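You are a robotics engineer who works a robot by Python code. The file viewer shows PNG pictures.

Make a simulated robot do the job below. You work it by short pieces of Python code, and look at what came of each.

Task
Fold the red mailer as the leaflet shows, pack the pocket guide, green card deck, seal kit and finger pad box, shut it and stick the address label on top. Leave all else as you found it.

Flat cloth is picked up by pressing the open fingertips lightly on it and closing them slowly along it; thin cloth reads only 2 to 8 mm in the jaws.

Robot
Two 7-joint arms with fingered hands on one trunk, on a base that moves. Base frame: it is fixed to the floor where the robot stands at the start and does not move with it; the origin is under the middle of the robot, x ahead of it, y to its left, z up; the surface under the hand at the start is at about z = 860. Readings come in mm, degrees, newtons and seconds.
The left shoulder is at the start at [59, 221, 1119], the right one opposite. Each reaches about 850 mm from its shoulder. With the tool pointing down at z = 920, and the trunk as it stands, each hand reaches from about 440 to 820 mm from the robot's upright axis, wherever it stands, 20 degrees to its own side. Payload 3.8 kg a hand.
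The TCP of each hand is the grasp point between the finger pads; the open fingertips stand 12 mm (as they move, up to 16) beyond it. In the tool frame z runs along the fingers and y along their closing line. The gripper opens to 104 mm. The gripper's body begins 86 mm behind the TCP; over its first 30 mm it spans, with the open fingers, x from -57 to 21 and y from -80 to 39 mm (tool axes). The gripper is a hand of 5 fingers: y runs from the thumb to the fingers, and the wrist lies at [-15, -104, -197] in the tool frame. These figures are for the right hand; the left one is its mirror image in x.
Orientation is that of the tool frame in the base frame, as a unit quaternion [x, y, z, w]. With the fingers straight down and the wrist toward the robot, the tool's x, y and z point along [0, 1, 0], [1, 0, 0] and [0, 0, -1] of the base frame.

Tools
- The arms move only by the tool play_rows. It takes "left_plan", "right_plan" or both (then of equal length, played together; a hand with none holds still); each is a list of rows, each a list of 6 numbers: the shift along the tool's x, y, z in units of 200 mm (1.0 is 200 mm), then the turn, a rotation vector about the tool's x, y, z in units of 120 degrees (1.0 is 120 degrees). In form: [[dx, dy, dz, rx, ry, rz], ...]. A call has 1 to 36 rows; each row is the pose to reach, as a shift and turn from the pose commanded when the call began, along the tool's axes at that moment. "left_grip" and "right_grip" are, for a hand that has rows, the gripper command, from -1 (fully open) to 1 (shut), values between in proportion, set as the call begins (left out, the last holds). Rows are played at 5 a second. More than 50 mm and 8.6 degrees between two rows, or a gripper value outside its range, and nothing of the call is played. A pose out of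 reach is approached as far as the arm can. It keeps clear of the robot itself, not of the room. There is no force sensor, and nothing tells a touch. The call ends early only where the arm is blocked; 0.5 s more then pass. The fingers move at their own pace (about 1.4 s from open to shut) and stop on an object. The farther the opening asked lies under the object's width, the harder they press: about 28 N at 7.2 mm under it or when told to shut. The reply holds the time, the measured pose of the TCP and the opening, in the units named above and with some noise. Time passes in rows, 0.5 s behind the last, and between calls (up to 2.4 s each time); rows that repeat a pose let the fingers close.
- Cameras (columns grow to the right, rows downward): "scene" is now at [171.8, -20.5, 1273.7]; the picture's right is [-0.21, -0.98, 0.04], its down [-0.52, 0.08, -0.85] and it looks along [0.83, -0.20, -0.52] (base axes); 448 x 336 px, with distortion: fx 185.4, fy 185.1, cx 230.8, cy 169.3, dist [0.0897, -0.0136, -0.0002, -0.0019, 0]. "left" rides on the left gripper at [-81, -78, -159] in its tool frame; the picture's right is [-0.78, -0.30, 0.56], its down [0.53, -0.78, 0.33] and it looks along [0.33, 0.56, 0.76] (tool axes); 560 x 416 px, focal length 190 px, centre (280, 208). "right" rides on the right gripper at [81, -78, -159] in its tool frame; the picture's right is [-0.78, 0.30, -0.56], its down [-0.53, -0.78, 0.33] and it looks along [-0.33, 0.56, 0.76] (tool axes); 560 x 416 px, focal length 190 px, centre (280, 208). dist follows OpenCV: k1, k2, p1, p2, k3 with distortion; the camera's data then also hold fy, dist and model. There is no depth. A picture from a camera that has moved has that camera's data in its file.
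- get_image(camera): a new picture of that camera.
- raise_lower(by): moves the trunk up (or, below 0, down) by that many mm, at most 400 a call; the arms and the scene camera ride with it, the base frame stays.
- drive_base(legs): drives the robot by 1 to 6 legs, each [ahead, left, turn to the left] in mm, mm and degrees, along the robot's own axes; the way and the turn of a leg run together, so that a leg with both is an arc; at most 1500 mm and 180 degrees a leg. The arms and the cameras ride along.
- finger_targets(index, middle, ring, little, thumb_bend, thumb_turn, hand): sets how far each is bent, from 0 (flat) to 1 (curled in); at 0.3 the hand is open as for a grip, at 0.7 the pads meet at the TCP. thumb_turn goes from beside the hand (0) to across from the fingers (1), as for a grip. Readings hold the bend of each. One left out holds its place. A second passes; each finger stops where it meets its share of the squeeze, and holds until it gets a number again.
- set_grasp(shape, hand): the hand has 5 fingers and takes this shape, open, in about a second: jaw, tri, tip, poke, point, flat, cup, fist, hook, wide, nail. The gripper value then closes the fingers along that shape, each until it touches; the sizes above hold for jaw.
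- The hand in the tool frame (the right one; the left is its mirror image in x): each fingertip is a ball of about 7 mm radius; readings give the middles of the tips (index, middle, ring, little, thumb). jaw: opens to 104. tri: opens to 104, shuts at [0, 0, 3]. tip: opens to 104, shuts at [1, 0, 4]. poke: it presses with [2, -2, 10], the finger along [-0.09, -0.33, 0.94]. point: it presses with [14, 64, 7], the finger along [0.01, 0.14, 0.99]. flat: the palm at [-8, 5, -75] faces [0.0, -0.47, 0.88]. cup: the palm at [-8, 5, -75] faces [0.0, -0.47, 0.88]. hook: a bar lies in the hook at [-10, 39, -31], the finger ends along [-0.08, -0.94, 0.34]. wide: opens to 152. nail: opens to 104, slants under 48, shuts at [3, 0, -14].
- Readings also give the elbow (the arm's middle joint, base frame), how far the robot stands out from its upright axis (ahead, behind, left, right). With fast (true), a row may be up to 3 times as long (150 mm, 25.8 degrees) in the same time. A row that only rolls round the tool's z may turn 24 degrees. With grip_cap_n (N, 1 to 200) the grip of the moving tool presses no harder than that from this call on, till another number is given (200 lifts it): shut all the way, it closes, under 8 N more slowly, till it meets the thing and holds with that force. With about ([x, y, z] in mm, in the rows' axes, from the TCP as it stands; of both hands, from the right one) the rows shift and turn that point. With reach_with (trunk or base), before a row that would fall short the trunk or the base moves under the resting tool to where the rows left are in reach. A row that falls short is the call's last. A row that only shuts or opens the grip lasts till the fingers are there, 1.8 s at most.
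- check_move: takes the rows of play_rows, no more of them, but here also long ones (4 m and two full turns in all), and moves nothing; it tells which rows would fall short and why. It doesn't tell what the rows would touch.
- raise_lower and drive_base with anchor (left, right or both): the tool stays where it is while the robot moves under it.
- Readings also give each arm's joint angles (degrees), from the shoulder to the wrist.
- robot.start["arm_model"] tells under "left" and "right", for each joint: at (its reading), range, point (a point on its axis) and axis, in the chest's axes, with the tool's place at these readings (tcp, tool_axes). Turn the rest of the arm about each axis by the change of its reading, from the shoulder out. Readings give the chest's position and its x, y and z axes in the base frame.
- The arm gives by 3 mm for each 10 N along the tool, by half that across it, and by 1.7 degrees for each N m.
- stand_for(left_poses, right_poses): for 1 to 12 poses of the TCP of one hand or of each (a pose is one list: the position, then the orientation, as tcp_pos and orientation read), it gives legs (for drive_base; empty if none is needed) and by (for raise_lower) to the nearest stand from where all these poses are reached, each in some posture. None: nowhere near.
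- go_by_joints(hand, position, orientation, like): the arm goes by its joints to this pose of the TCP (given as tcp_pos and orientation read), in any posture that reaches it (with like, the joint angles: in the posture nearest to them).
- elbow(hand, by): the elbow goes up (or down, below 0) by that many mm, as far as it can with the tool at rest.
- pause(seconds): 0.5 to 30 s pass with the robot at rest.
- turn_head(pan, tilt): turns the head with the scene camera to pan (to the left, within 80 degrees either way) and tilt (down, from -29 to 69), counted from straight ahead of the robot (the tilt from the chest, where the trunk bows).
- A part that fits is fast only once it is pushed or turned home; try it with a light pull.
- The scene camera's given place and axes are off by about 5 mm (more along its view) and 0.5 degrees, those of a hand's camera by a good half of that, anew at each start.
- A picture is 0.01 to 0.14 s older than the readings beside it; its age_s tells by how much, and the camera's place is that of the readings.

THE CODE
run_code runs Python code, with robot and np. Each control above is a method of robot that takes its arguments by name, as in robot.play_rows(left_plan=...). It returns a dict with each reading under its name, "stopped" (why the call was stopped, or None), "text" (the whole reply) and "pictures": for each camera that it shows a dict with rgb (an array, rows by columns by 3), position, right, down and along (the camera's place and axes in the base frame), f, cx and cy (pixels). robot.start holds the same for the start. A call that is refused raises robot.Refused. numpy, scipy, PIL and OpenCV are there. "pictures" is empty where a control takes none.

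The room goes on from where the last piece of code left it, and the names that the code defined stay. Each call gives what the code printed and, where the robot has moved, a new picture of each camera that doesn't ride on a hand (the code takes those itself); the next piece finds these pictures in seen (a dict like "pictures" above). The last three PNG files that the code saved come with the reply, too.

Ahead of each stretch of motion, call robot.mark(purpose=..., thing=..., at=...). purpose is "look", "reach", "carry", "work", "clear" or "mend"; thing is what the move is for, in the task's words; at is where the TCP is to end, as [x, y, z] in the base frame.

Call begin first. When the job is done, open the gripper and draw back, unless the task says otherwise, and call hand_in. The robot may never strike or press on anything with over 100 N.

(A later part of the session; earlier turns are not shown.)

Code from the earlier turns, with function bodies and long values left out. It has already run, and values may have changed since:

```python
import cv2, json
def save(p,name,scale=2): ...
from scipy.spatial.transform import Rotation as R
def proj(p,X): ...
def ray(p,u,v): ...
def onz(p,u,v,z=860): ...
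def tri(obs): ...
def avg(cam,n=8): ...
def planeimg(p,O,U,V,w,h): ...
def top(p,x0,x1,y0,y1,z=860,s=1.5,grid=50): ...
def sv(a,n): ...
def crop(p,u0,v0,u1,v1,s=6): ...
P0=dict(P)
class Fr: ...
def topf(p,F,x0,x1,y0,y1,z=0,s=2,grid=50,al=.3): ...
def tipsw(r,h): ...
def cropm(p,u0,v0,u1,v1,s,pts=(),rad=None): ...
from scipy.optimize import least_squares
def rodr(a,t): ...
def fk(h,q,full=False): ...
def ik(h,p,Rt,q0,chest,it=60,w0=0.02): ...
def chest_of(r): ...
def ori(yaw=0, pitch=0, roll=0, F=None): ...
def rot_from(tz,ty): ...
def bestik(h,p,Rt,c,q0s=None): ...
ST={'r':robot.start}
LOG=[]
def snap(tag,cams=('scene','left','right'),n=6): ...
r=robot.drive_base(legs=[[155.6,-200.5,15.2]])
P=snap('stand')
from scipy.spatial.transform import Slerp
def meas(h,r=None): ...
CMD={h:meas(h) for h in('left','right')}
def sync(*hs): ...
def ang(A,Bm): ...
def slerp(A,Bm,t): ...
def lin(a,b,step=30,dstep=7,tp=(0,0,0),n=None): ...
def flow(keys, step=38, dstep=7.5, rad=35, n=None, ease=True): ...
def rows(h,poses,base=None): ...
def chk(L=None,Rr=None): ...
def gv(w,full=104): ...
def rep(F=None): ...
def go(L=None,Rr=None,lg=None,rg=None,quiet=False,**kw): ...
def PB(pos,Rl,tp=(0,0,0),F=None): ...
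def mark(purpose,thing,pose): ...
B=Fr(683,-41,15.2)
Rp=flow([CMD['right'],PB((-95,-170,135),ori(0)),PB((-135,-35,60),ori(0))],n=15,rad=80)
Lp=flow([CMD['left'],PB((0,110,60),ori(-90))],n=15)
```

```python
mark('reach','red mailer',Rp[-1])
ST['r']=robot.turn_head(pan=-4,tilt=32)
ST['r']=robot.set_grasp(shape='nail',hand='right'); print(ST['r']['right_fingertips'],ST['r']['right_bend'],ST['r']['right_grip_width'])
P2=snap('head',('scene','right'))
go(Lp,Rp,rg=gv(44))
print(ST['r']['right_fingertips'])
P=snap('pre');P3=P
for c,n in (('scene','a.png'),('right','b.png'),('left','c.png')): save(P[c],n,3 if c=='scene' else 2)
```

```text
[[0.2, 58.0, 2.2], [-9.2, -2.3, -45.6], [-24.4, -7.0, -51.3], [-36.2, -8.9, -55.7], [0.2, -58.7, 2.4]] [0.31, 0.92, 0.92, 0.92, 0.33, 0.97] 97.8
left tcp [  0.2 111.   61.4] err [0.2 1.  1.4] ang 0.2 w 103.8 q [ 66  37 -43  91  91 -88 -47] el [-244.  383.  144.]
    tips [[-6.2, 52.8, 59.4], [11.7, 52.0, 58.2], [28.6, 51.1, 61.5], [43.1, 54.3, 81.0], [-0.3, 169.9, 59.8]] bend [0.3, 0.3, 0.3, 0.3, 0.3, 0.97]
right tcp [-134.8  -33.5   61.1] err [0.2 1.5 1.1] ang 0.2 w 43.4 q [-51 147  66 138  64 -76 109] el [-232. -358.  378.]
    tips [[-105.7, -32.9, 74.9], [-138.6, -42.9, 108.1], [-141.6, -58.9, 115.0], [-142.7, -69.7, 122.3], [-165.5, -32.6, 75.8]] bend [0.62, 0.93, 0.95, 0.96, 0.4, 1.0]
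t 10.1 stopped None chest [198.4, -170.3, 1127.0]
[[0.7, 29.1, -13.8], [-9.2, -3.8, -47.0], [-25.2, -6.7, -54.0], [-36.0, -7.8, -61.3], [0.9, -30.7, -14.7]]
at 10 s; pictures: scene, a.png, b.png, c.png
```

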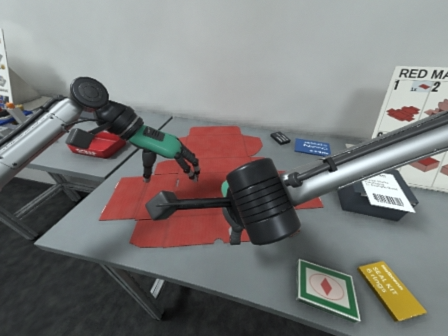

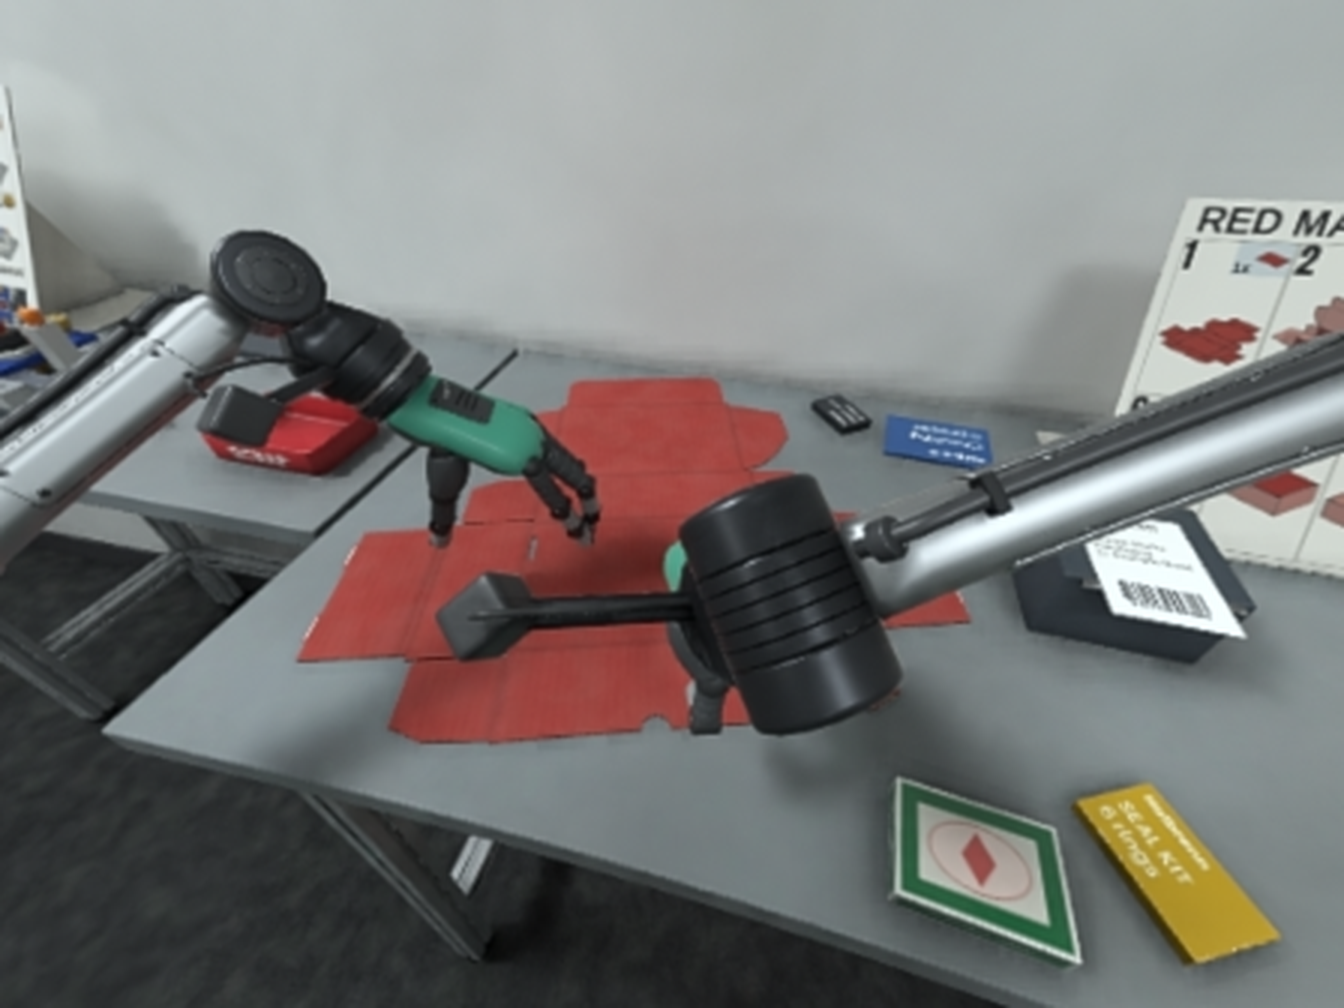

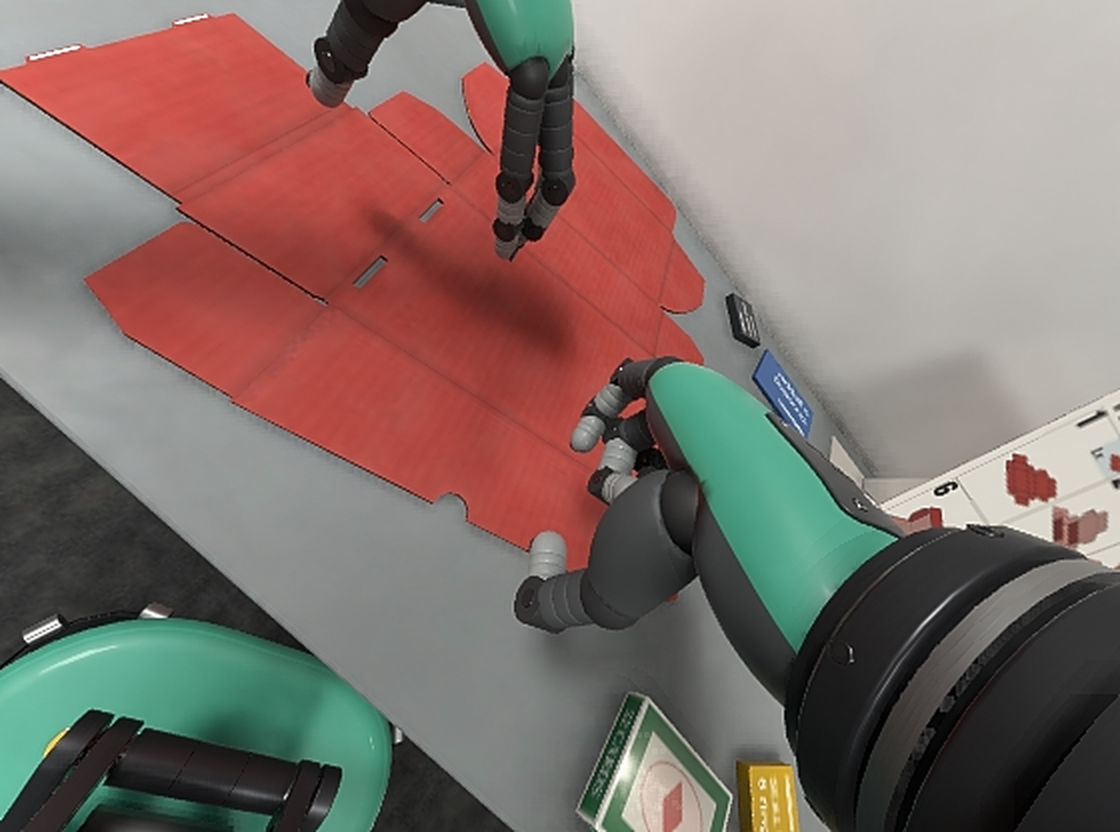

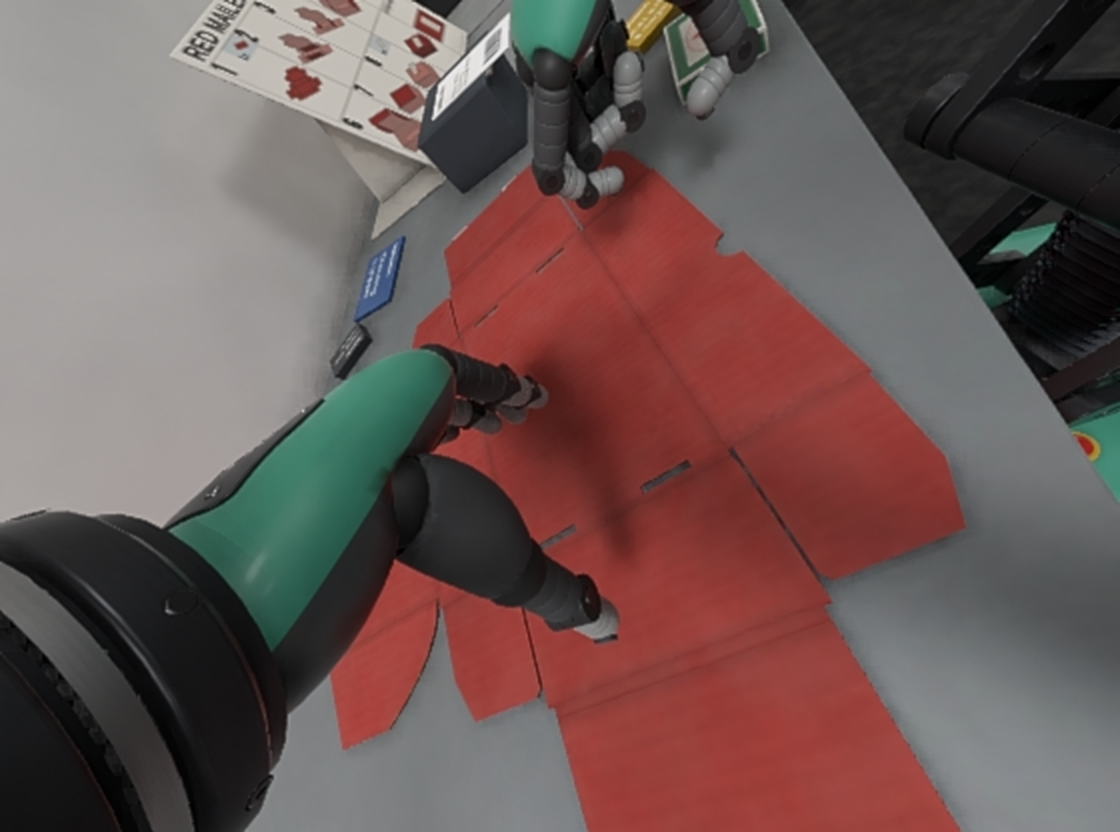

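```python
from scipy.ndimage import map_coordinates, gaussian_filter1d
CAL={c:np.zeros(6) for c in('scene','left','right')}
def cor(p,c6=None):
    c6=CAL[p['cam']] if c6 is None else c6
    M=np.stack([p['right'],p['down'],p['along']],1)
    u,s,vt=np.linalg.svd(M);M=u@vt
    q=dict(p); q['position']=p['position']+M@c6[:3]; M=M@R.from_rotvec(np.radians(c6[3:])).as_matrix()
    q['right'],q['down'],q['along']=M.T; return q
# segments for y>0 half: (p0,p1,type) ; 'e' edge with outside to the left-hand normal given by sign, 'c' crease
SEG=[((-153,18),(-153,112),'e',(-1,0)),((-149.5,124),(-147,160),'e',(-1,0)),((-128,190),(-88,190),'e',(0,1)),
((-73.5,210),(-70.5,270),'e',(-1,0)),((-20,276),(20,276),'e',(0,1)),((73.5,210),(70.5,270),'e',(1,0)),
((88,190),(128,190),'e',(0,1)),((148,135),(146.5,160),'e',(1,0)),((222,174),(265,174),'e',(0,1)),((290,120),(273,168),'e',(1,.3)),
((305,105),(340,105),'e',(0,1)),((368,3),(368,80),'e',(1,0)),
((-77.5,3),(-77.5,108),'c',(1,0)),((77.5,3),(77.5,108),'c',(1,0)),((152,3),(152,100),'c',(1,0)),((300,3),(300,100),'c',(1,0)),
((-145,117),(-85,117),'c',(0,1)),((85,117),(142,117),'c',(0,1)),((160,110),(288,110),'c',(0,1)),((-15,120),(15,120),'c',(0,1))]
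NS=len(SEG)
def segpts(x,i,sg,t):
    p0,p1,ty,n=SEG[i]; n=np.array(n,float)/np.linalg.norm(n); o=x[22+2*i:24+2*i]
    Q=(np.array(p0)+n*o[0])[None]*(1-t[:,None])+(np.array(p1)+n*o[1])[None]*t[:,None]
    Q=Q*[1,sg]; F=Fr(x[18],x[19],x[20],x[21])
    return F.w(np.c_[Q,np.zeros(len(t))]),F.d([n[0],n[1]*sg,0])
CI={'scene':0,'left':6,'right':12}
def detect(x,pics,rng):
    obs=[]
    for k,p in enumerate(pics):
        q=cor(p,x[CI[p['cam']]:CI[p['cam']]+6]); im=p['rgb'].astype(float); red=im[...,0]-.5*(im[...,1]+im[...,2]); 
        for i in range(NS):
            Ls=np.linalg.norm(np.subtract(SEG[i][1],SEG[i][0])); t=np.linspace(0,1,max(3,int(Ls/10)))
            for sg in(1,-1):
                X,n=segpts(x,i,sg,t); 
                if (((X-q['position'])@q['along'])<40).any(): continue
                uv=proj(q,X); tv=uv[-1]-uv[0]; tv/=np.linalg.norm(tv); nv=np.array([-tv[1],tv[0]])
                if nv@(proj(q,X[0]+n)-uv[0])<0: nv=-nv
                for j in range(len(t)):
                    s=np.arange(-rng-2,rng+2.01,.25); pts=uv[j]+s[:,None]*nv
                    if pts.min()<3 or pts[:,0].max()>im.shape[1]-4 or pts[:,1].max()>im.shape[0]-4: continue
                    sam=lambda A:np.mean([map_coordinates(A,(pts+d*tv)[:,::-1].T,order=1) for d in(-1.5,-.75,0,.75,1.5)],0)
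                    pr=sam(red)
                    if SEG[i][2]=='e':
                        if pr[0]<60 or pr[-1]>25 or sam(im[...,1])[-1]<85: continue
                        hv=(pr[:4].mean()+pr[-4:].mean())/2; m=np.argmax(pr<hv); s0=s[m-1]+.25*(pr[m-1]-hv)/(pr[m-1]-pr[m]); w=1
                    else:
                        if pr.min()<65: continue
                        g=sam(im[...,0]); g=gaussian_filter1d(g,2)-gaussian_filter1d(g,10,mode='nearest'); m=np.argmin(g[6:-6])+6
                        if g[m]>-2: continue
                        s0=s[m]; w=1
                    obs.append((k,i,sg,t[j],*(uv[j]+s0*nv),*nv,w))
    return np.array(obs)
def resid(x,obs,pics):
    qs=[cor(p,x[CI[p['cam']]:CI[p['cam']]+6]) for p in pics]
    X=np.zeros((len(obs),3))
    for i in range(NS):
        for sg in(1,-1):
            m=(obs[:,1]==i)&(obs[:,2]==sg)
            if m.any(): X[m]=segpts(x,i,sg,obs[m,3])[0]
    r=np.zeros(len(obs))
    for k,q in enumerate(qs):
        m=obs[:,0]==k
        if m.any(): r[m]=((proj(q,X[m])-obs[m,4:6])*obs[m,6:8]).sum(1)
    pri=np.r_[x[:6]/[5,5,8,.5,.5,.5],x[6:12]/[3,3,5,.4,.4,.4],x[12:18]/[3,3,5,.4,.4,.4],(x[21]-862)/8,x[22:]/3,(x[22+24]+x[22+26])/.05]
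    return np.r_[r/.6,pri]
pics=list(LOG)
x=np.r_[np.zeros(18),683,-41,15.2,862,np.zeros(2*NS)]
for rng in(7,5,3,2):
    obs=detect(x,pics,rng)
    s=least_squares(resid,x,args=(obs,pics),loss='soft_l1',max_nfev=15); x=s.x
    print(len(obs),np.median(np.abs(s.fun[:len(obs)]))*.6,np.round(x[:22],2).tolist())
XC=x
for i in range(NS): print(SEG[i][:3],x[22+2*i:24+2*i])
for k,p in enumerate(pics): m=obs[:,0]==k; print(p['tag'],p['cam'],m.sum(),round(np.median(np.abs(s.fun[:len(obs)][m]))*.6,2))
```

```text
1807 0.16518806225163046 [1.91, -3.35, 4.31, 0.07, 0.4, -0.34, 2.86, 2.32, 6.96, 0.18, 0.68, -0.02, 0.47, -3.97, 1.05, 0.01, -0.06, 0.2, 685.58, -42.65, 15.37, 862.5]
1891 0.1603306718483578 [2.12, -3.82, 4.39, 0.07, 0.38, -0.33, 2.42, 2.53, 6.83, 0.24, 0.69, -0.05, 0.67, -4.31, 0.85, 0.01, -0.05, 0.2, 685.83, -42.59, 15.37, 862.95]
1954 0.15968349281614097 [2.21, -3.76, 4.39, 0.08, 0.37, -0.32, 2.4, 2.53, 6.75, 0.24, 0.69, -0.04, 0.84, -4.33, 0.74, 0.01, -0.06, 0.2, 685.79, -42.6, 15.36, 863.05]
1978 0.15439381897395058 [2.21, -3.68, 4.38, 0.07, 0.38, -0.32, 2.53, 2.54, 6.76, 0.24, 0.69, -0.03, 0.72, -4.24, 0.76, 0.0, -0.06, 0.21, 685.72, -42.63, 15.35, 862.91]
((-153, 18), (-153, 112), 'e') [-1.4 -1.5]
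((-149.5, 124), (-147, 160), 'e') [-0.4 -0.4]
((-128, 190), (-88, 190), 'e') [-0.2 -0.2]
((-73.5, 210), (-70.5, 270), 'e') [-0.2  0.3]
((-20, 276), (20, 276), 'e') [-0.3 -0.1]
((73.5, 210), (70.5, 270), 'e') [0.1 0.8]
((88, 190), (128, 190), 'e') [-0.2 -0.4]
((148, 135), (146.5, 160), 'e') [0.7 0.2]
((222, 174), (265, 174), 'e') [0.9 1.1]
((290, 120), (273, 168), 'e') [1.  0.5]
((305, 105), (340, 105), 'e') [ 1.3 -0.6]
((368, 3), (368, 80), 'e') [1.8 1.2]
((-77.5, 3), (-77.5, 108), 'c') [1. 1.]
((77.5, 3), (77.5, 108), 'c') [-1.  -0.7]
((152, 3), (152, 100), 'c') [-0.7 -0.4]
((300, 3), (300, 100), 'c') [0.3 0.4]
((-145, 117), (-85, 117), 'c') [0.3 0.6]
((85, 117), (142, 117), 'c') [0.7 0.5]
((160, 110), (288, 110), 'c') [-0.8 -0.3]
((-15, 120), (15, 120), 'c') [0.3 0.8]
start scene 217 0.04
start left 207 0.26
start right 170 0.24
stand scene 231 0.06
stand left 224 0.25
stand right 154 0.24
head scene 231 0.06
head right 153 0.24
pre scene 128 0.08
pre left 102 0.13
pre right 161 0.18
at 10 s; pictures: none, as the robot has not moved
```

```python
for c in CAL: CAL[c]=XC[CI[c]:CI[c]+6].copy()
B=Fr(685.7,-42.6,15.35,861)
C={c:cor(P[c]) for c in P}
rep()
r=ST['r']
tr=tipsw(r,'right');tl=tipsw(r,'left')
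sv(cropm(C['left'],250,0,400,120,8,tr,7),'a.png')
sv(cropm(C['right'],140,0,320,150,7,tl,7),'b.png')
sv(cropm(C['right'],240,165,360,325,7,tr,7),'c.png')
```

```text
left tcp [ -1.7 113.3  60.4] err [0.2 1.  1.4] ang 0.2 w 103.8 q [ 66  37 -43  91  91 -88 -47] el [-245.  386.  143.]
    tips [[-8.3, 55.1, 58.4], [9.6, 54.2, 57.2], [26.5, 53.3, 60.5], [41.1, 56.5, 80.0], [-2.0, 172.2, 58.8]] bend [0.3, 0.3, 0.3, 0.3, 0.3, 0.97]
right tcp [-137.1  -30.9   60.1] err [0.2 1.5 1.1] ang 0.2 w 43.4 q [-51 147  66 138  64 -76 109] el [-236. -355.  377.]
    tips [[-108.0, -30.4, 73.9], [-140.9, -40.2, 107.1], [-143.9, -56.2, 114.0], [-145.0, -67.1, 121.3], [-167.8, -29.9, 74.8]] bend [0.62, 0.93, 0.95, 0.96, 0.4, 1.0]
t 10.1 stopped None chest [198.4, -170.3, 1127.0]
at 10 s; pictures: a.png, b.png, c.png
```

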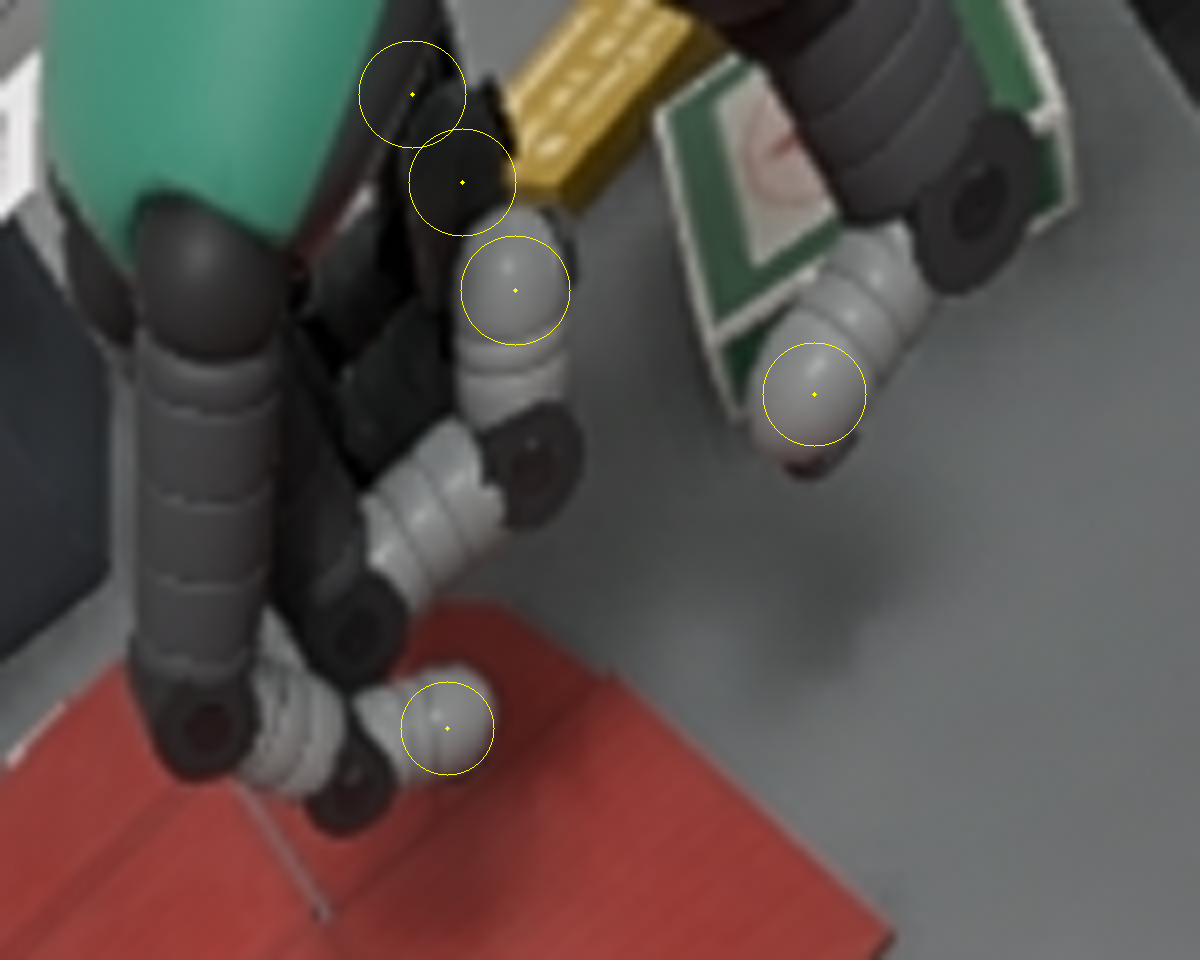

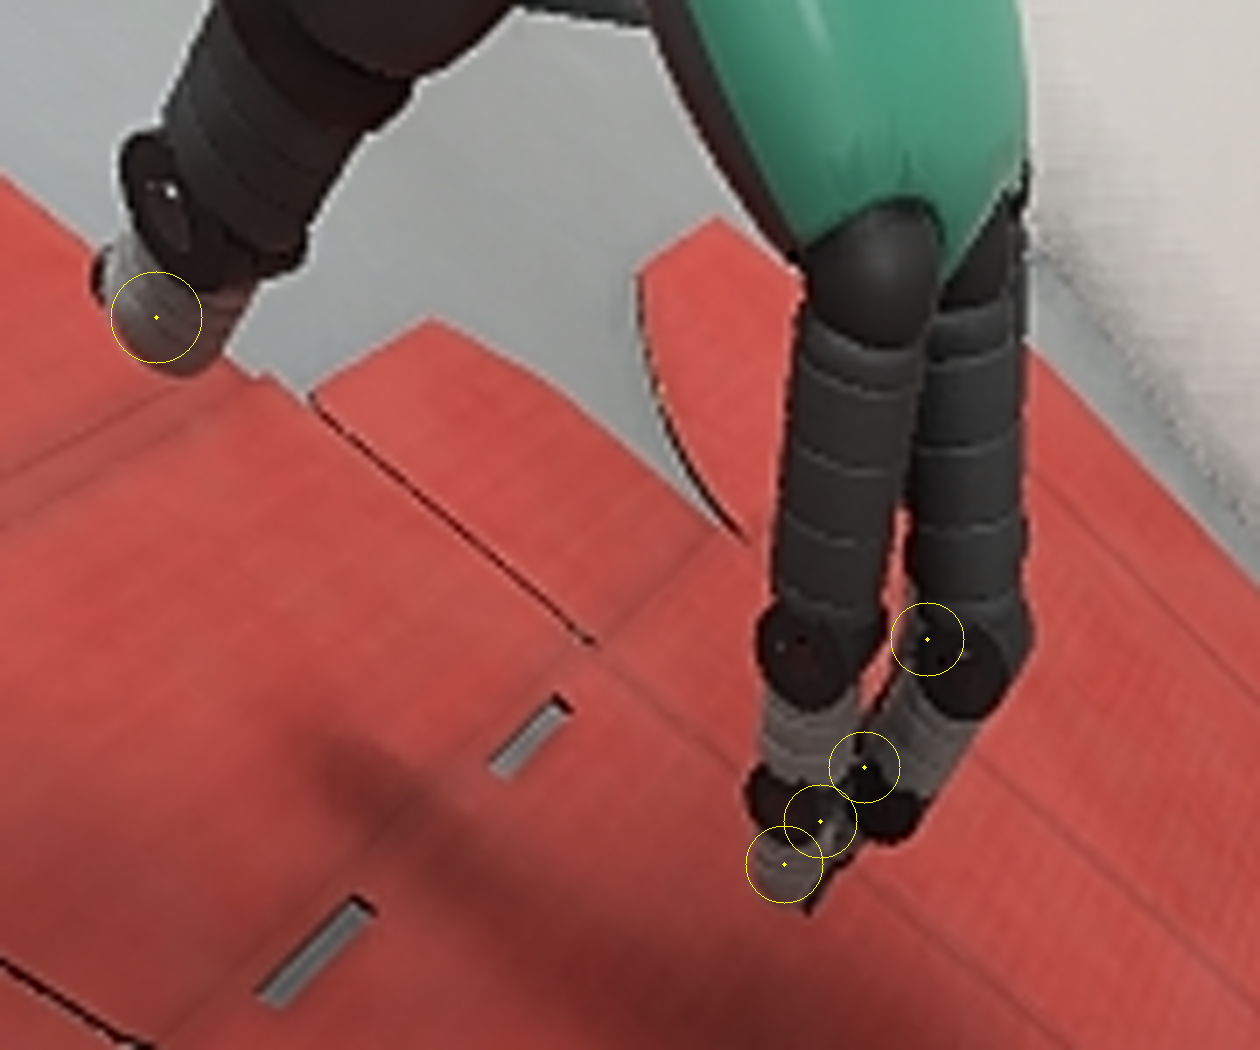

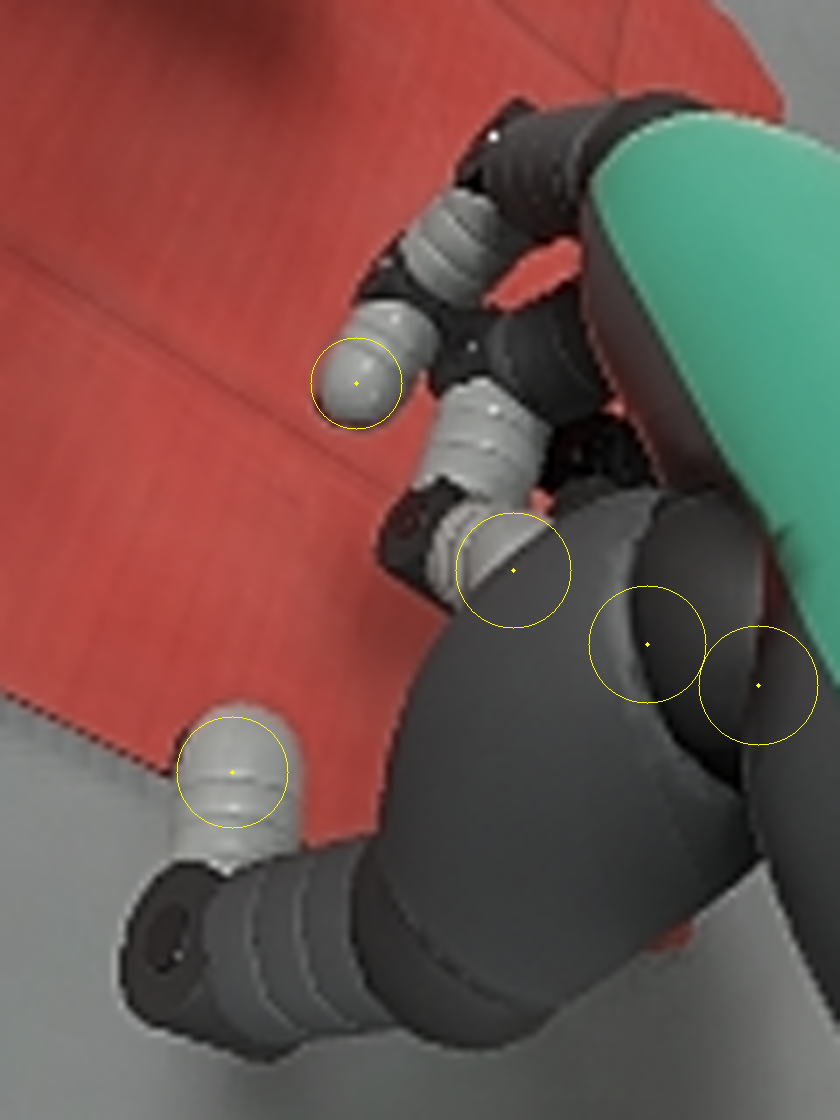

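```python
def cp(u0,v0,s,x,y): return (u0+x/s-.5,v0+y/s-.5)
def onplane(p,u,v,O,n):
    d=ray(p,u,v); return p['position']+d*((O-p['position'])@n)/(d@n)
pr,Rr_=meas('right');pl,Rl_=meas('left')
tt=lambda X:(X-pr)@Rr_
X,e=tri([(C['left'],*cp(250,0,8,980,200)),(C['right'],*cp(240,165,7,168,935))]);print('thumb IP disc',tt(X),e)
for nm,xy,xo in (('nail',(800,472),1),('nail2',(785,468),1),('nailb',(857,432),1),('MCP',(210,260),3),('PIP',(198,725),8),('DIP',(352,790),7),('tip',(448,728),1),('thumbtip',(812,400),1),('mPIP',(358,630),-4),('mDIP',(530,460),-2)):
    print(nm,tt(onplane(C['left'],*cp(250,0,8,*xy),pr+Rr_[:,0]*xo,Rr_[:,0])))
tl_=lambda X:(X-pl)@Rl_
for nm,xy,xo in (('MCP',(875,260),-5),('PIP',(797,655),-13),('DIP',(775,795),-13),('nail',(808,910),-6),('thIP',(165,210),-11),('thnail',(98,280),0)):
    print('L',nm,tl_(onplane(C['right'],*cp(140,0,7,*xy),pl+Rl_[:,0]*xo,Rl_[:,0])))
X,e=tri([(C['right'],*cp(140,0,7,165,195)),(C['left'],*cp(190,160,6,622,838))]);print('L thumb IP disc',tl_(X),e)
# rectified side views in the tool y-z plane
def side(p,h,xo=0,s=6,y0=-110,y1=90,z0=-130,z1=30):
    pp,Rm=meas(h); im=planeimg(p,pp+Rm@[xo,y0,z0],Rm[:,1]/s,Rm[:,2]/s,(y1-y0)*s,(z1-z0)*s).copy()
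    for y in range(y0,y1,10): cv2.line(im,((y-y0)*s,0),((y-y0)*s,10),(255,255,0)); cv2.putText(im,str(y),((y-y0)*s,22),0,.4,(255,255,0))
    for z in range(z0,z1,10): cv2.line(im,(0,(z-z0)*s),(im.shape[1],(z-z0)*s),(160,160,0)); cv2.putText(im,str(z),(0,(z-z0)*s),0,.4,(255,255,0))
    return im
sv(side(C['left'],'right'),'a.png'); sv(side(C['right'],'left',-3),'b.png')
```

```text
thumb IP disc [  7.1 -52.  -23.4] [array([-0.2, -0. ]), array([-0.2,  0.1])]
nail [  1.  -26.3  -7.4]
nail2 [  1.  -24.6  -9.4]
nailb [  1.  -34.7  -6.3]
MCP [  3.   27.6 -78.7]
PIP [  8.   57.2 -43.6]
DIP [  7.   45.  -20.6]
tip [  1.  29. -14.]
thumbtip [  1.  -30.2 -14.4]
mPIP [ -4.   32.6 -31.5]
mDIP [ -2.    4.  -33.5]
L MCP [ -5.   28.8 -78.7]
L PIP [-13.   43.9 -35.2]
L DIP [-13.   51.3 -13.2]
L nail [-6.  65.8  6.9]
L thIP [-11.  -52.7 -21.3]
L thnail [ -0.  -68.    3.5]
L thumb IP disc [ -7.9 -54.7 -20.8] [array([-0.,  0.]), array([-0.1, -0. ])]
at 10 s; pictures: a.png, b.png
```

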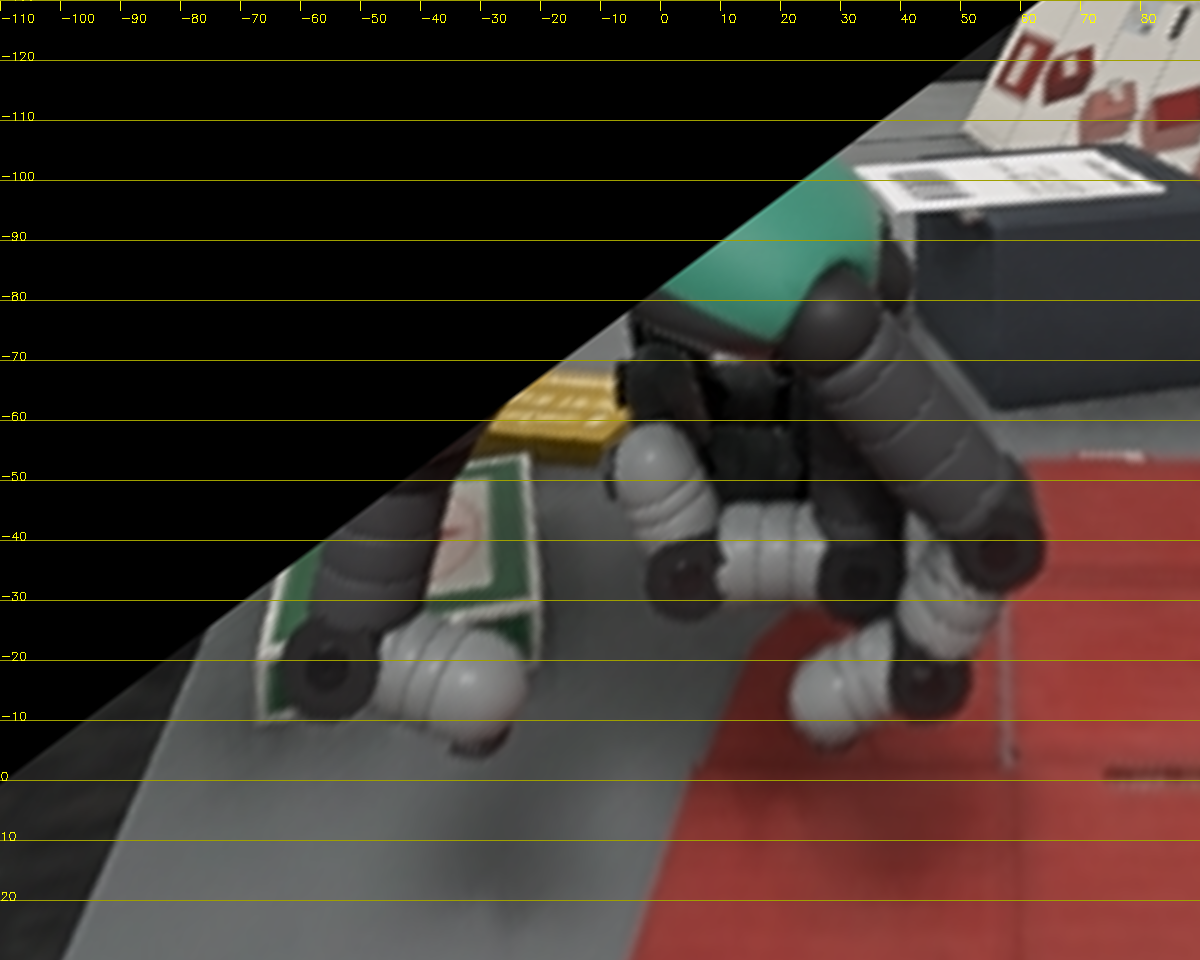

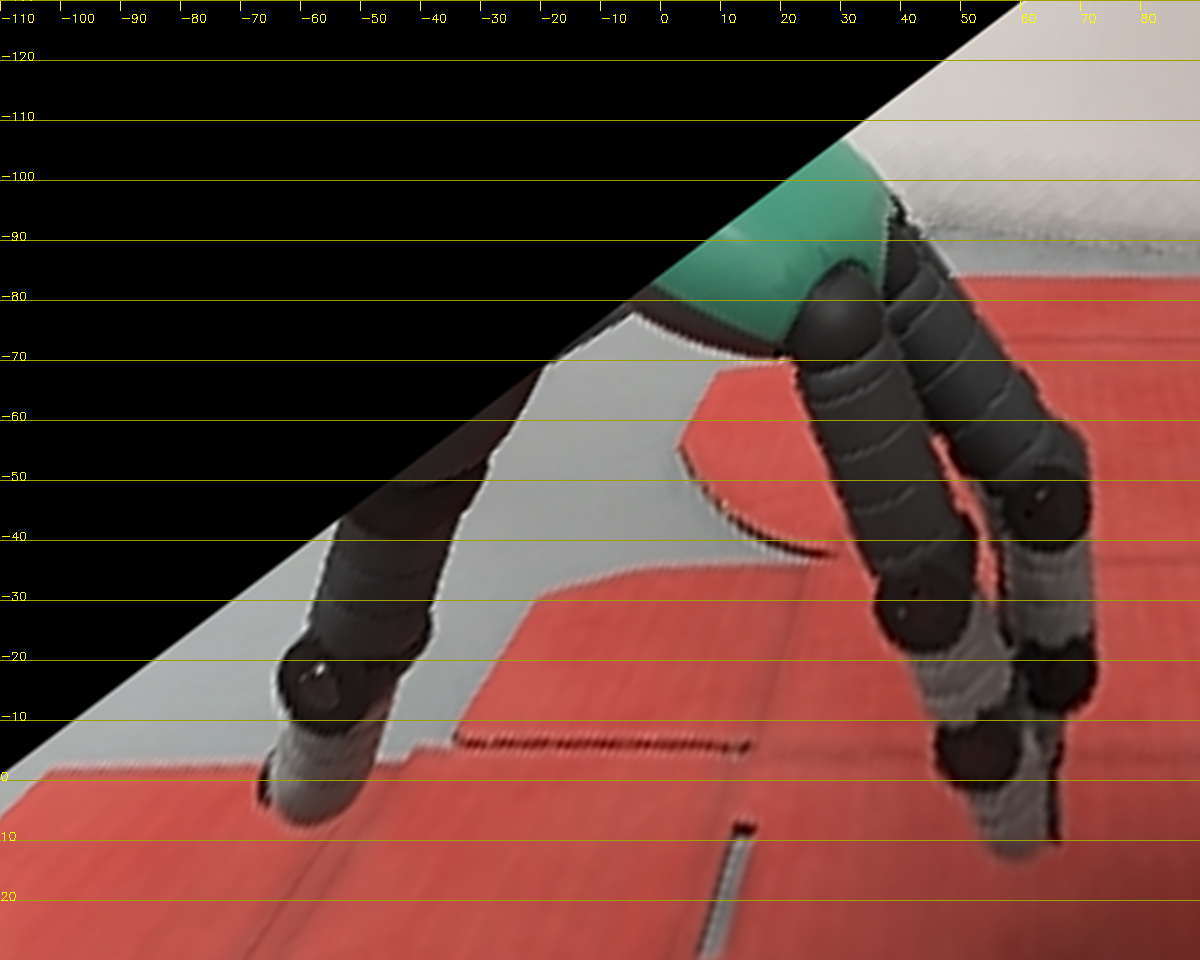

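```python
sync()
NT=np.array([0.9,-28.5,-5.3])  # thumb nail tip, tool frame, nail shape at 44
Lp=flow([CMD['left'],PB((0,105,18),ori(-90))],step=20)
Lp+=lin(Lp[-1],PB((0,105,10),ori(-90)),4)
Rp=flow([CMD['right'],PB((-162,-31,6),ori(0,5),NT)],step=20,n=len(Lp)-2)
Rp+=lin(Rp[-1],PB((-162,-31,-1),ori(0,5),NT),n=2)
mark('reach','red mailer front wall',Rp[-1])
go(Lp,Rp)
print(ST['r']['left_fingertips'],ST['r']['right_fingertips'])
P=snap('touch');C={c:cor(P[c]) for c in P}
def zoom(c,X,half=50,s=8,pts=(),rad=None):
    u,v=proj(C[c],X).round().astype(int); H,W=C[c]['rgb'].shape[:2]
    u=int(np.clip(u,half,W-half));v=int(np.clip(v,half,H-half))
    return cropm(C[c],u-half,v-half,u+half,v+half,s,pts,rad)
X=tipsw(ST['r'],'right')[4]
sv(np.hstack([zoom('left',X,35,9),zoom('right',X,35,9)]),'a.png')
```

```text
left tcp [  0.2 103.8  13.4] err [ 0.2 -1.2  3.4] ang 0.6 w 103.5 q [ 62  36 -45  90  87 -84 -50] el [-253.  382.  124.]
    tips [[-6.3, 45.6, 11.4], [11.6, 44.7, 10.4], [28.5, 43.8, 14.0], [42.8, 47.1, 33.6], [-0.2, 162.7, 11.7]] bend [0.3, 0.3, 0.3, 0.3, 0.3, 0.97]
right tcp [-134.7  -34.1    0.8] err [-1.6 -2.2  4.6] ang 0.3 w 43.4 q [-67 147  64 138  43 -83 113] el [-213. -353.  305.]
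    tips [[-106.9, -33.3, 17.0], [-142.5, -43.4, 47.3], [-145.9, -59.5, 54.0], [-147.5, -70.3, 61.2], [-166.6, -33.4, 12.9]] bend [0.62, 0.93, 0.95, 0.96, 0.4, 1.0]
t 11.8 stopped None chest [197.9, -170.2, 1127.0]
[[-6.4, 58.2, 2.1], [11.5, 59.0, 3.3], [28.4, 59.9, -0.1], [42.9, 56.7, -19.6], [-0.5, -58.9, 1.5]] [[0.7, 29.1, -13.8], [-9.2, -3.8, -47.0], [-25.2, -6.7, -54.0], [-36.0, -7.8, -61.3], [0.9, -30.7, -14.7]]
at 12 s; pictures: scene, a.png
```

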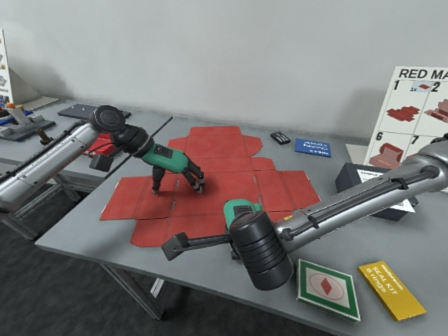

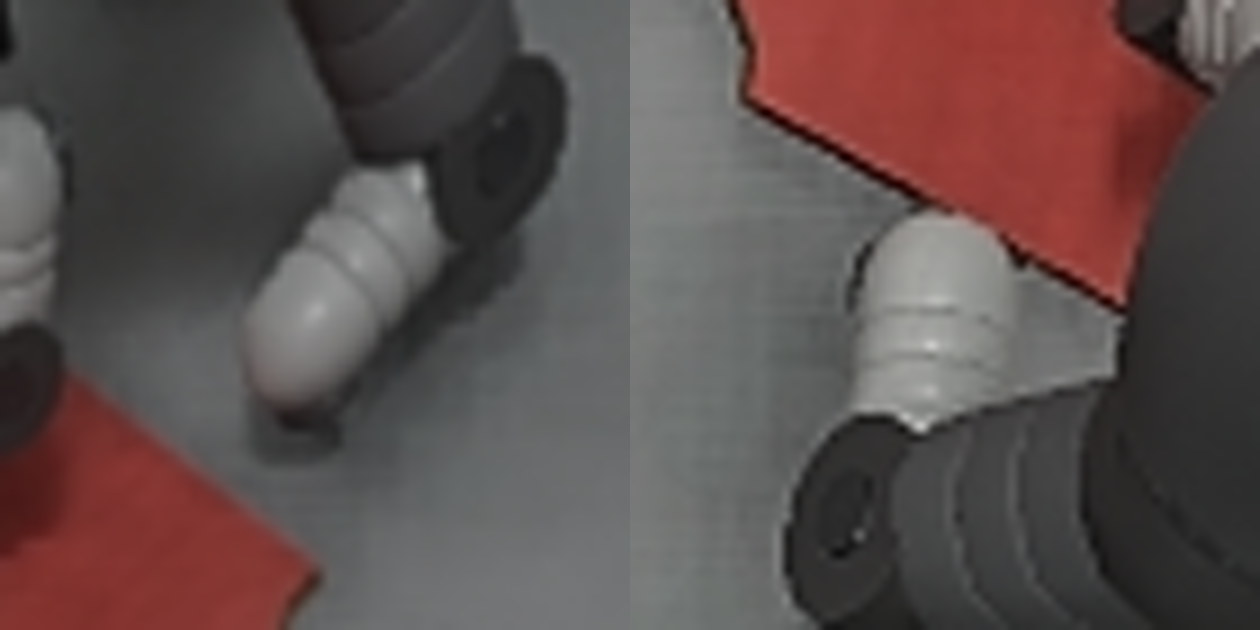

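```python
def camM(p):
    M=np.stack([p['right'],p['down'],p['along']],1);u,s,vt=np.linalg.svd(M);return u@vt
MOUNT={}
for h in('left','right'):
    Rs=[];ts=[]
    for p in LOG:
        if p['cam']==h and p['tag'] in('start','stand','pre'):
            pp,Rm=meas(h,p['rd']); Rs.append(Rm.T@camM(p)); ts.append(Rm.T@(p['position']-pp))
    print(h,np.array(ts).round(2).tolist())
    MOUNT[h]=(np.mean(ts,0),R.from_matrix(Rs).mean().as_matrix())
def toolfrom(p,h):
    Rm=camM(p)@MOUNT[h][1].T; return p['position']-Rm@MOUNT[h][0],Rm
for i in range(3):
  for h in('left','right'):
    r=robot.get_image(camera=h); pp,Rm=toolfrom(r['pictures'][h],h); print(h,B.l(pp),(pp-CMD[h][0])@B.R,np.degrees(R.from_matrix(Rm@CMD[h][1].T).as_rotvec())@B.R)
print(r.keys(),r['text'])
```

```text
left [[-80.39, -77.71, -159.6], [-81.7, -77.6, -160.18], [-82.08, -78.15, -161.05]]
right [[80.77, -78.73, -159.1], [81.35, -77.07, -158.52], [80.02, -78.61, -161.51]]
left [ -0.2 105.6  13.1] [-0.2  0.6  3.1] [-0.1 -0.3 -0.1]
right [-134.6  -33.1    0.6] [-1.5 -1.2  4.4] [0.1 0.2 0.2]
left [ -0.2 105.6  13.1] [-0.2  0.6  3.1] [-0.1 -0.3 -0.1]
right [-134.6  -33.1    0.6] [-1.5 -1.2  4.4] [0.1 0.2 0.2]
left [ -0.2 105.6  13.1] [-0.2  0.6  3.1] [-0.1 -0.3 -0.1]
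right [-134.6  -33.1    0.6] [-1.5 -1.2  4.4] [0.1 0.2 0.2]
dict_keys(['stopped', 'text', 'taken', 'pictures']) taken
at 12 s; pictures: none, as the robot has not moved
```

```python
ch=chest_of(ST['r'])
def fkw(h,q,ch=None):
    ch=ch or chest_of(ST['r']); p,Rt,pts,ax=fk(h,q,True); return ch[0]+ch[1]@p,ch[1]@Rt,ch[0]+pts@ch[1].T
qa=np.array(ST['r']['right_joint angles']); print(B.l(fkw('right',qa)[0]))
up=PB((-135,-60,90),ori(0,5))
q1,e,el=ik('right',*up,qa,ch);print(q1,e)
tg=PB((-162,-31,65),ori(0,5),NT)
for q0 in ([17,1,-38,135,-18,-109,28],[40,40,-45,135,30,-90,40],[60,45,-70,135,50,-80,60],[90,35,-100,135,60,-80,90]):
    q2,e,el=ik('right',*tg,q0,ch,it=17);print(q2,e,B.l(el))
    print(np.array([B.l(fkw('right',q1+(q2-q1)*t)[0]) for t in np.linspace(0,1,7)]).round().tolist())
```

```text
[-133.7  -35.     1.2]
[-39.6 141.9  60.5 142.   64.1 -73.  109. ] 11.011724024771809
[  17.9   -7.3  -38.3  139.7  -27.4 -112.7   18.8] 0.006606627882139699 [-402.6 -160.5  -21.7]
[[-126.0, -60.0, 94.0], [-59.0, -229.0, 122.0], [-74.0, -355.0, 93.0], [-112.0, -384.0, 22.0], [-129.0, -311.0, -38.0], [-125.0, -174.0, -31.0], [-133.0, -32.0, 62.0]]
[  62.5   31.2  -63.   139.7   25.8 -113.    75.7] 2.461149159254715 [-249.8 -345.5  110.7]
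[[-126.0, -60.0, 94.0], [-71.0, -222.0, 129.0], [-82.0, -328.0, 120.0], [-101.0, -342.0, 74.0], [-102.0, -270.0, 34.0], [-104.0, -149.0, 34.0], [-133.0, -30.0, 63.0]]
[  84.6   37.3  -80.1  139.7   39.9 -103.9   91.2] 0.03369866027607348 [-225.4 -371.1  199.1]
[[-126.0, -60.0, 94.0], [-72.0, -224.0, 132.0], [-84.0, -323.0, 126.0], [-96.0, -321.0, 85.0], [-93.0, -236.0, 55.0], [-103.0, -120.0, 55.0], [-133.0, -32.0, 62.0]]
[106.3  37.7 -97.3 139.7  49.7 -92.9 102.4] 0.0008202535184322719 [-220.1 -372.6  283.9]
[[-126.0, -60.0, 94.0], [-73.0, -228.0, 136.0], [-83.0, -316.0, 132.0], [-87.0, -293.0, 96.0], [-85.0, -188.0, 78.0], [-107.0, -77.0, 77.0], [-133.0, -32.0, 62.0]]
at 12 s; pictures: none, as the robot has not moved
```

```python
tg=PB((-162,-31,90),ori(0,5),NT)
mark('mend','red mailer front wall',tg)
Rp=flow([CMD['right'],PB((-130,-70,70),ori(0,5)),PB((-100,-220,135),ori(0,5))],rad=50)
go(None,Rp)
def gbj(h,pose,like=None):
    kw={} if like is None else {'like':[float(v) for v in like]}
    r=robot.go_by_joints(hand=h,position=pose[0].tolist(),orientation=R.from_matrix(pose[1]).as_quat().tolist(),**kw)
    ST['r']=r; CMD[h]=pose if not r['stopped'] else meas(h); rep(); return r
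try:
    r=gbj('right',tg,[80,37,-76,139,38,-104,88])
except robot.Refused as e: print(e)
```

```text
left tcp [  0.4 103.6  13.1] err [ 0.4 -1.4  3.1] ang 0.6 w 103.6 q [ 62  36 -44  90  87 -84 -50] el [-253.  383.  122.]
    tips [[-6.0, 45.4, 11.4], [11.4, 44.0, 10.6], [28.8, 43.7, 13.8], [43.1, 47.0, 33.4], [0.0, 162.5, 11.2]] bend [0.3, 0.3, 0.3, 0.3, 0.3, 0.97]
right tcp [-126.9  -75.6   63.4] err [-26.9 144.4 -71.6] ang 0.4 w 43.4 q [-52 135  64 144  55 -77 104] el [-266. -404.  354.]
    tips [[-99.1, -74.8, 79.6], [-134.6, -84.8, 109.9], [-138.0, -100.8, 116.7], [-139.6, -111.7, 123.8], [-158.8, -74.8, 75.5]] bend [0.62, 0.93, 0.95, 0.96, 0.4, 1.0]
t 13.1 stopped None chest [196.9, -168.9, 1126.0]
left tcp [  1.2 104.6  12.4] err [ 1.2 -0.4  2.4] ang 0.6 w 103.8 q [ 62  36 -44  90  87 -84 -50] el [-253.  381.  124.]
    tips [[-5.0, 46.4, 10.7], [12.0, 46.1, 8.9], [29.8, 44.8, 13.1], [44.2, 48.2, 32.7], [0.6, 163.5, 10.5]] bend [0.3, 0.3, 0.3, 0.3, 0.3, 0.97]
right tcp [-133.3  -31.4   86. ] err [-0.1  0.5 -1.2] ang 0.3 w 43.4 q [  80   35  -71  140   40 -110   86] el [-224. -363.  181.]
    tips [[-105.6, -30.7, 102.4], [-141.3, -40.6, 132.5], [-144.8, -56.6, 139.2], [-146.6, -67.4, 146.4], [-165.2, -30.6, 97.8]] bend [0.62, 0.93, 0.95, 0.96, 0.4, 1.0]
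t 17.8 stopped None chest [197.5, -169.7, 1127.0]
at 18 s; pictures: scene
```

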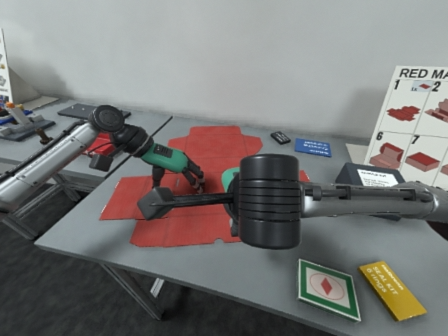

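```python
def go(L=None,Rr=None,lg=None,rg=None,quiet=False,check=True,**kw):
    n=max(len(L or []),len(Rr or []))
    L=list(L)+[L[-1]]*(n-len(L)) if L else None; Rr=list(Rr)+[Rr[-1]]*(n-len(Rr)) if Rr else None
    if check:
        idx=[int(round(i)) for i in np.linspace(0,n-1,min(n,36))]
        t=robot.check_move(**{h+'_plan':rows(h,[ps[i] for i in idx]) for h,ps in(('left',L),('right',Rr)) if ps})['text']
        if 'every row is in reach' not in t: raise RuntimeError('not played: '+t)
    for i in range(0,n,36):
        a=dict(kw)
        for h,ps,g in(('left',L,lg),('right',Rr,rg)):
            if ps:
                a[h+'_plan']=rows(h,ps[i:i+36])
                if g is not None and i==0: a[h+'_grip']=g
        r=robot.play_rows(**a); ST['r']=r
        extra=[l for l in r['text'].split('\n') if l.split(':')[0] not in r]
        if extra: print('NOTE',extra)
        bad=r['stopped'] or any(np.linalg.norm(meas(h)[0]-ps[i:i+36][-1][0])>15 for h,ps in(('left',L),('right',Rr)) if ps)
        if bad:
            for h,ps in(('left',L),('right',Rr)):
                if ps and (r['stopped'] or np.linalg.norm(meas(h)[0]-ps[i:i+36][-1][0])>15): CMD[h]=meas(h)
            rep(); raise RuntimeError('ended early: '+str(r['stopped']))
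        for h,ps in(('left',L),('right',Rr)):
            if ps: CMD[h]=ps[i:i+36][-1]
    if not quiet: rep()
    return r
def look(tag,n=4):
    global P,C
    P=snap(tag,n=n);C={c:cor(P[c]) for c in P}
Rp=flow([CMD['right'],PB((-160,-31,6),ori(0,5),NT)],step=25)
Rp+=lin(Rp[-1],PB((-160,-31,-1),ori(0,5),NT),n=2)
mark('reach','red mailer front wall',Rp[-1])
go(None,Rp)
print(ST['r']['right_fingertips'])
look('touch2')
X=tipsw(ST['r'],'right')[4]
sv(np.hstack([zoom('left',X,35,9),zoom('right',X,35,9)]),'a.png')
```

```text
left tcp [  1.2 104.6  12.9] err [ 1.2 -0.4  2.9] ang 0.7 w 103.8 q [ 62  36 -44  90  87 -84 -50] el [-255.  384.  118.]
    tips [[-4.9, 46.4, 11.2], [12.2, 46.1, 9.4], [29.9, 44.8, 13.7], [44.2, 48.3, 33.3], [0.5, 163.5, 11.0]] bend [0.3, 0.3, 0.3, 0.3, 0.3, 0.97]
right tcp [-130.1  -32.    -3.8] err [ 1.  -0.1 -0. ] ang 0.3 w 43.4 q [ 76  39 -87 138  27 -99  91] el [-241. -378.  164.]
    tips [[-102.4, -31.3, 12.6], [-138.2, -41.3, 42.6], [-141.7, -57.3, 49.3], [-143.4, -68.1, 56.5], [-162.0, -31.2, 8.0]] bend [0.62, 0.93, 0.95, 0.96, 0.4, 1.0]
t 19.5 stopped None chest [197.7, -169.8, 1125.5]
[[0.7, 29.1, -13.8], [-9.2, -3.8, -47.0], [-25.2, -6.7, -54.0], [-36.0, -7.8, -61.3], [0.9, -30.7, -14.7]]
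at 20 s; pictures: scene, a.png
```

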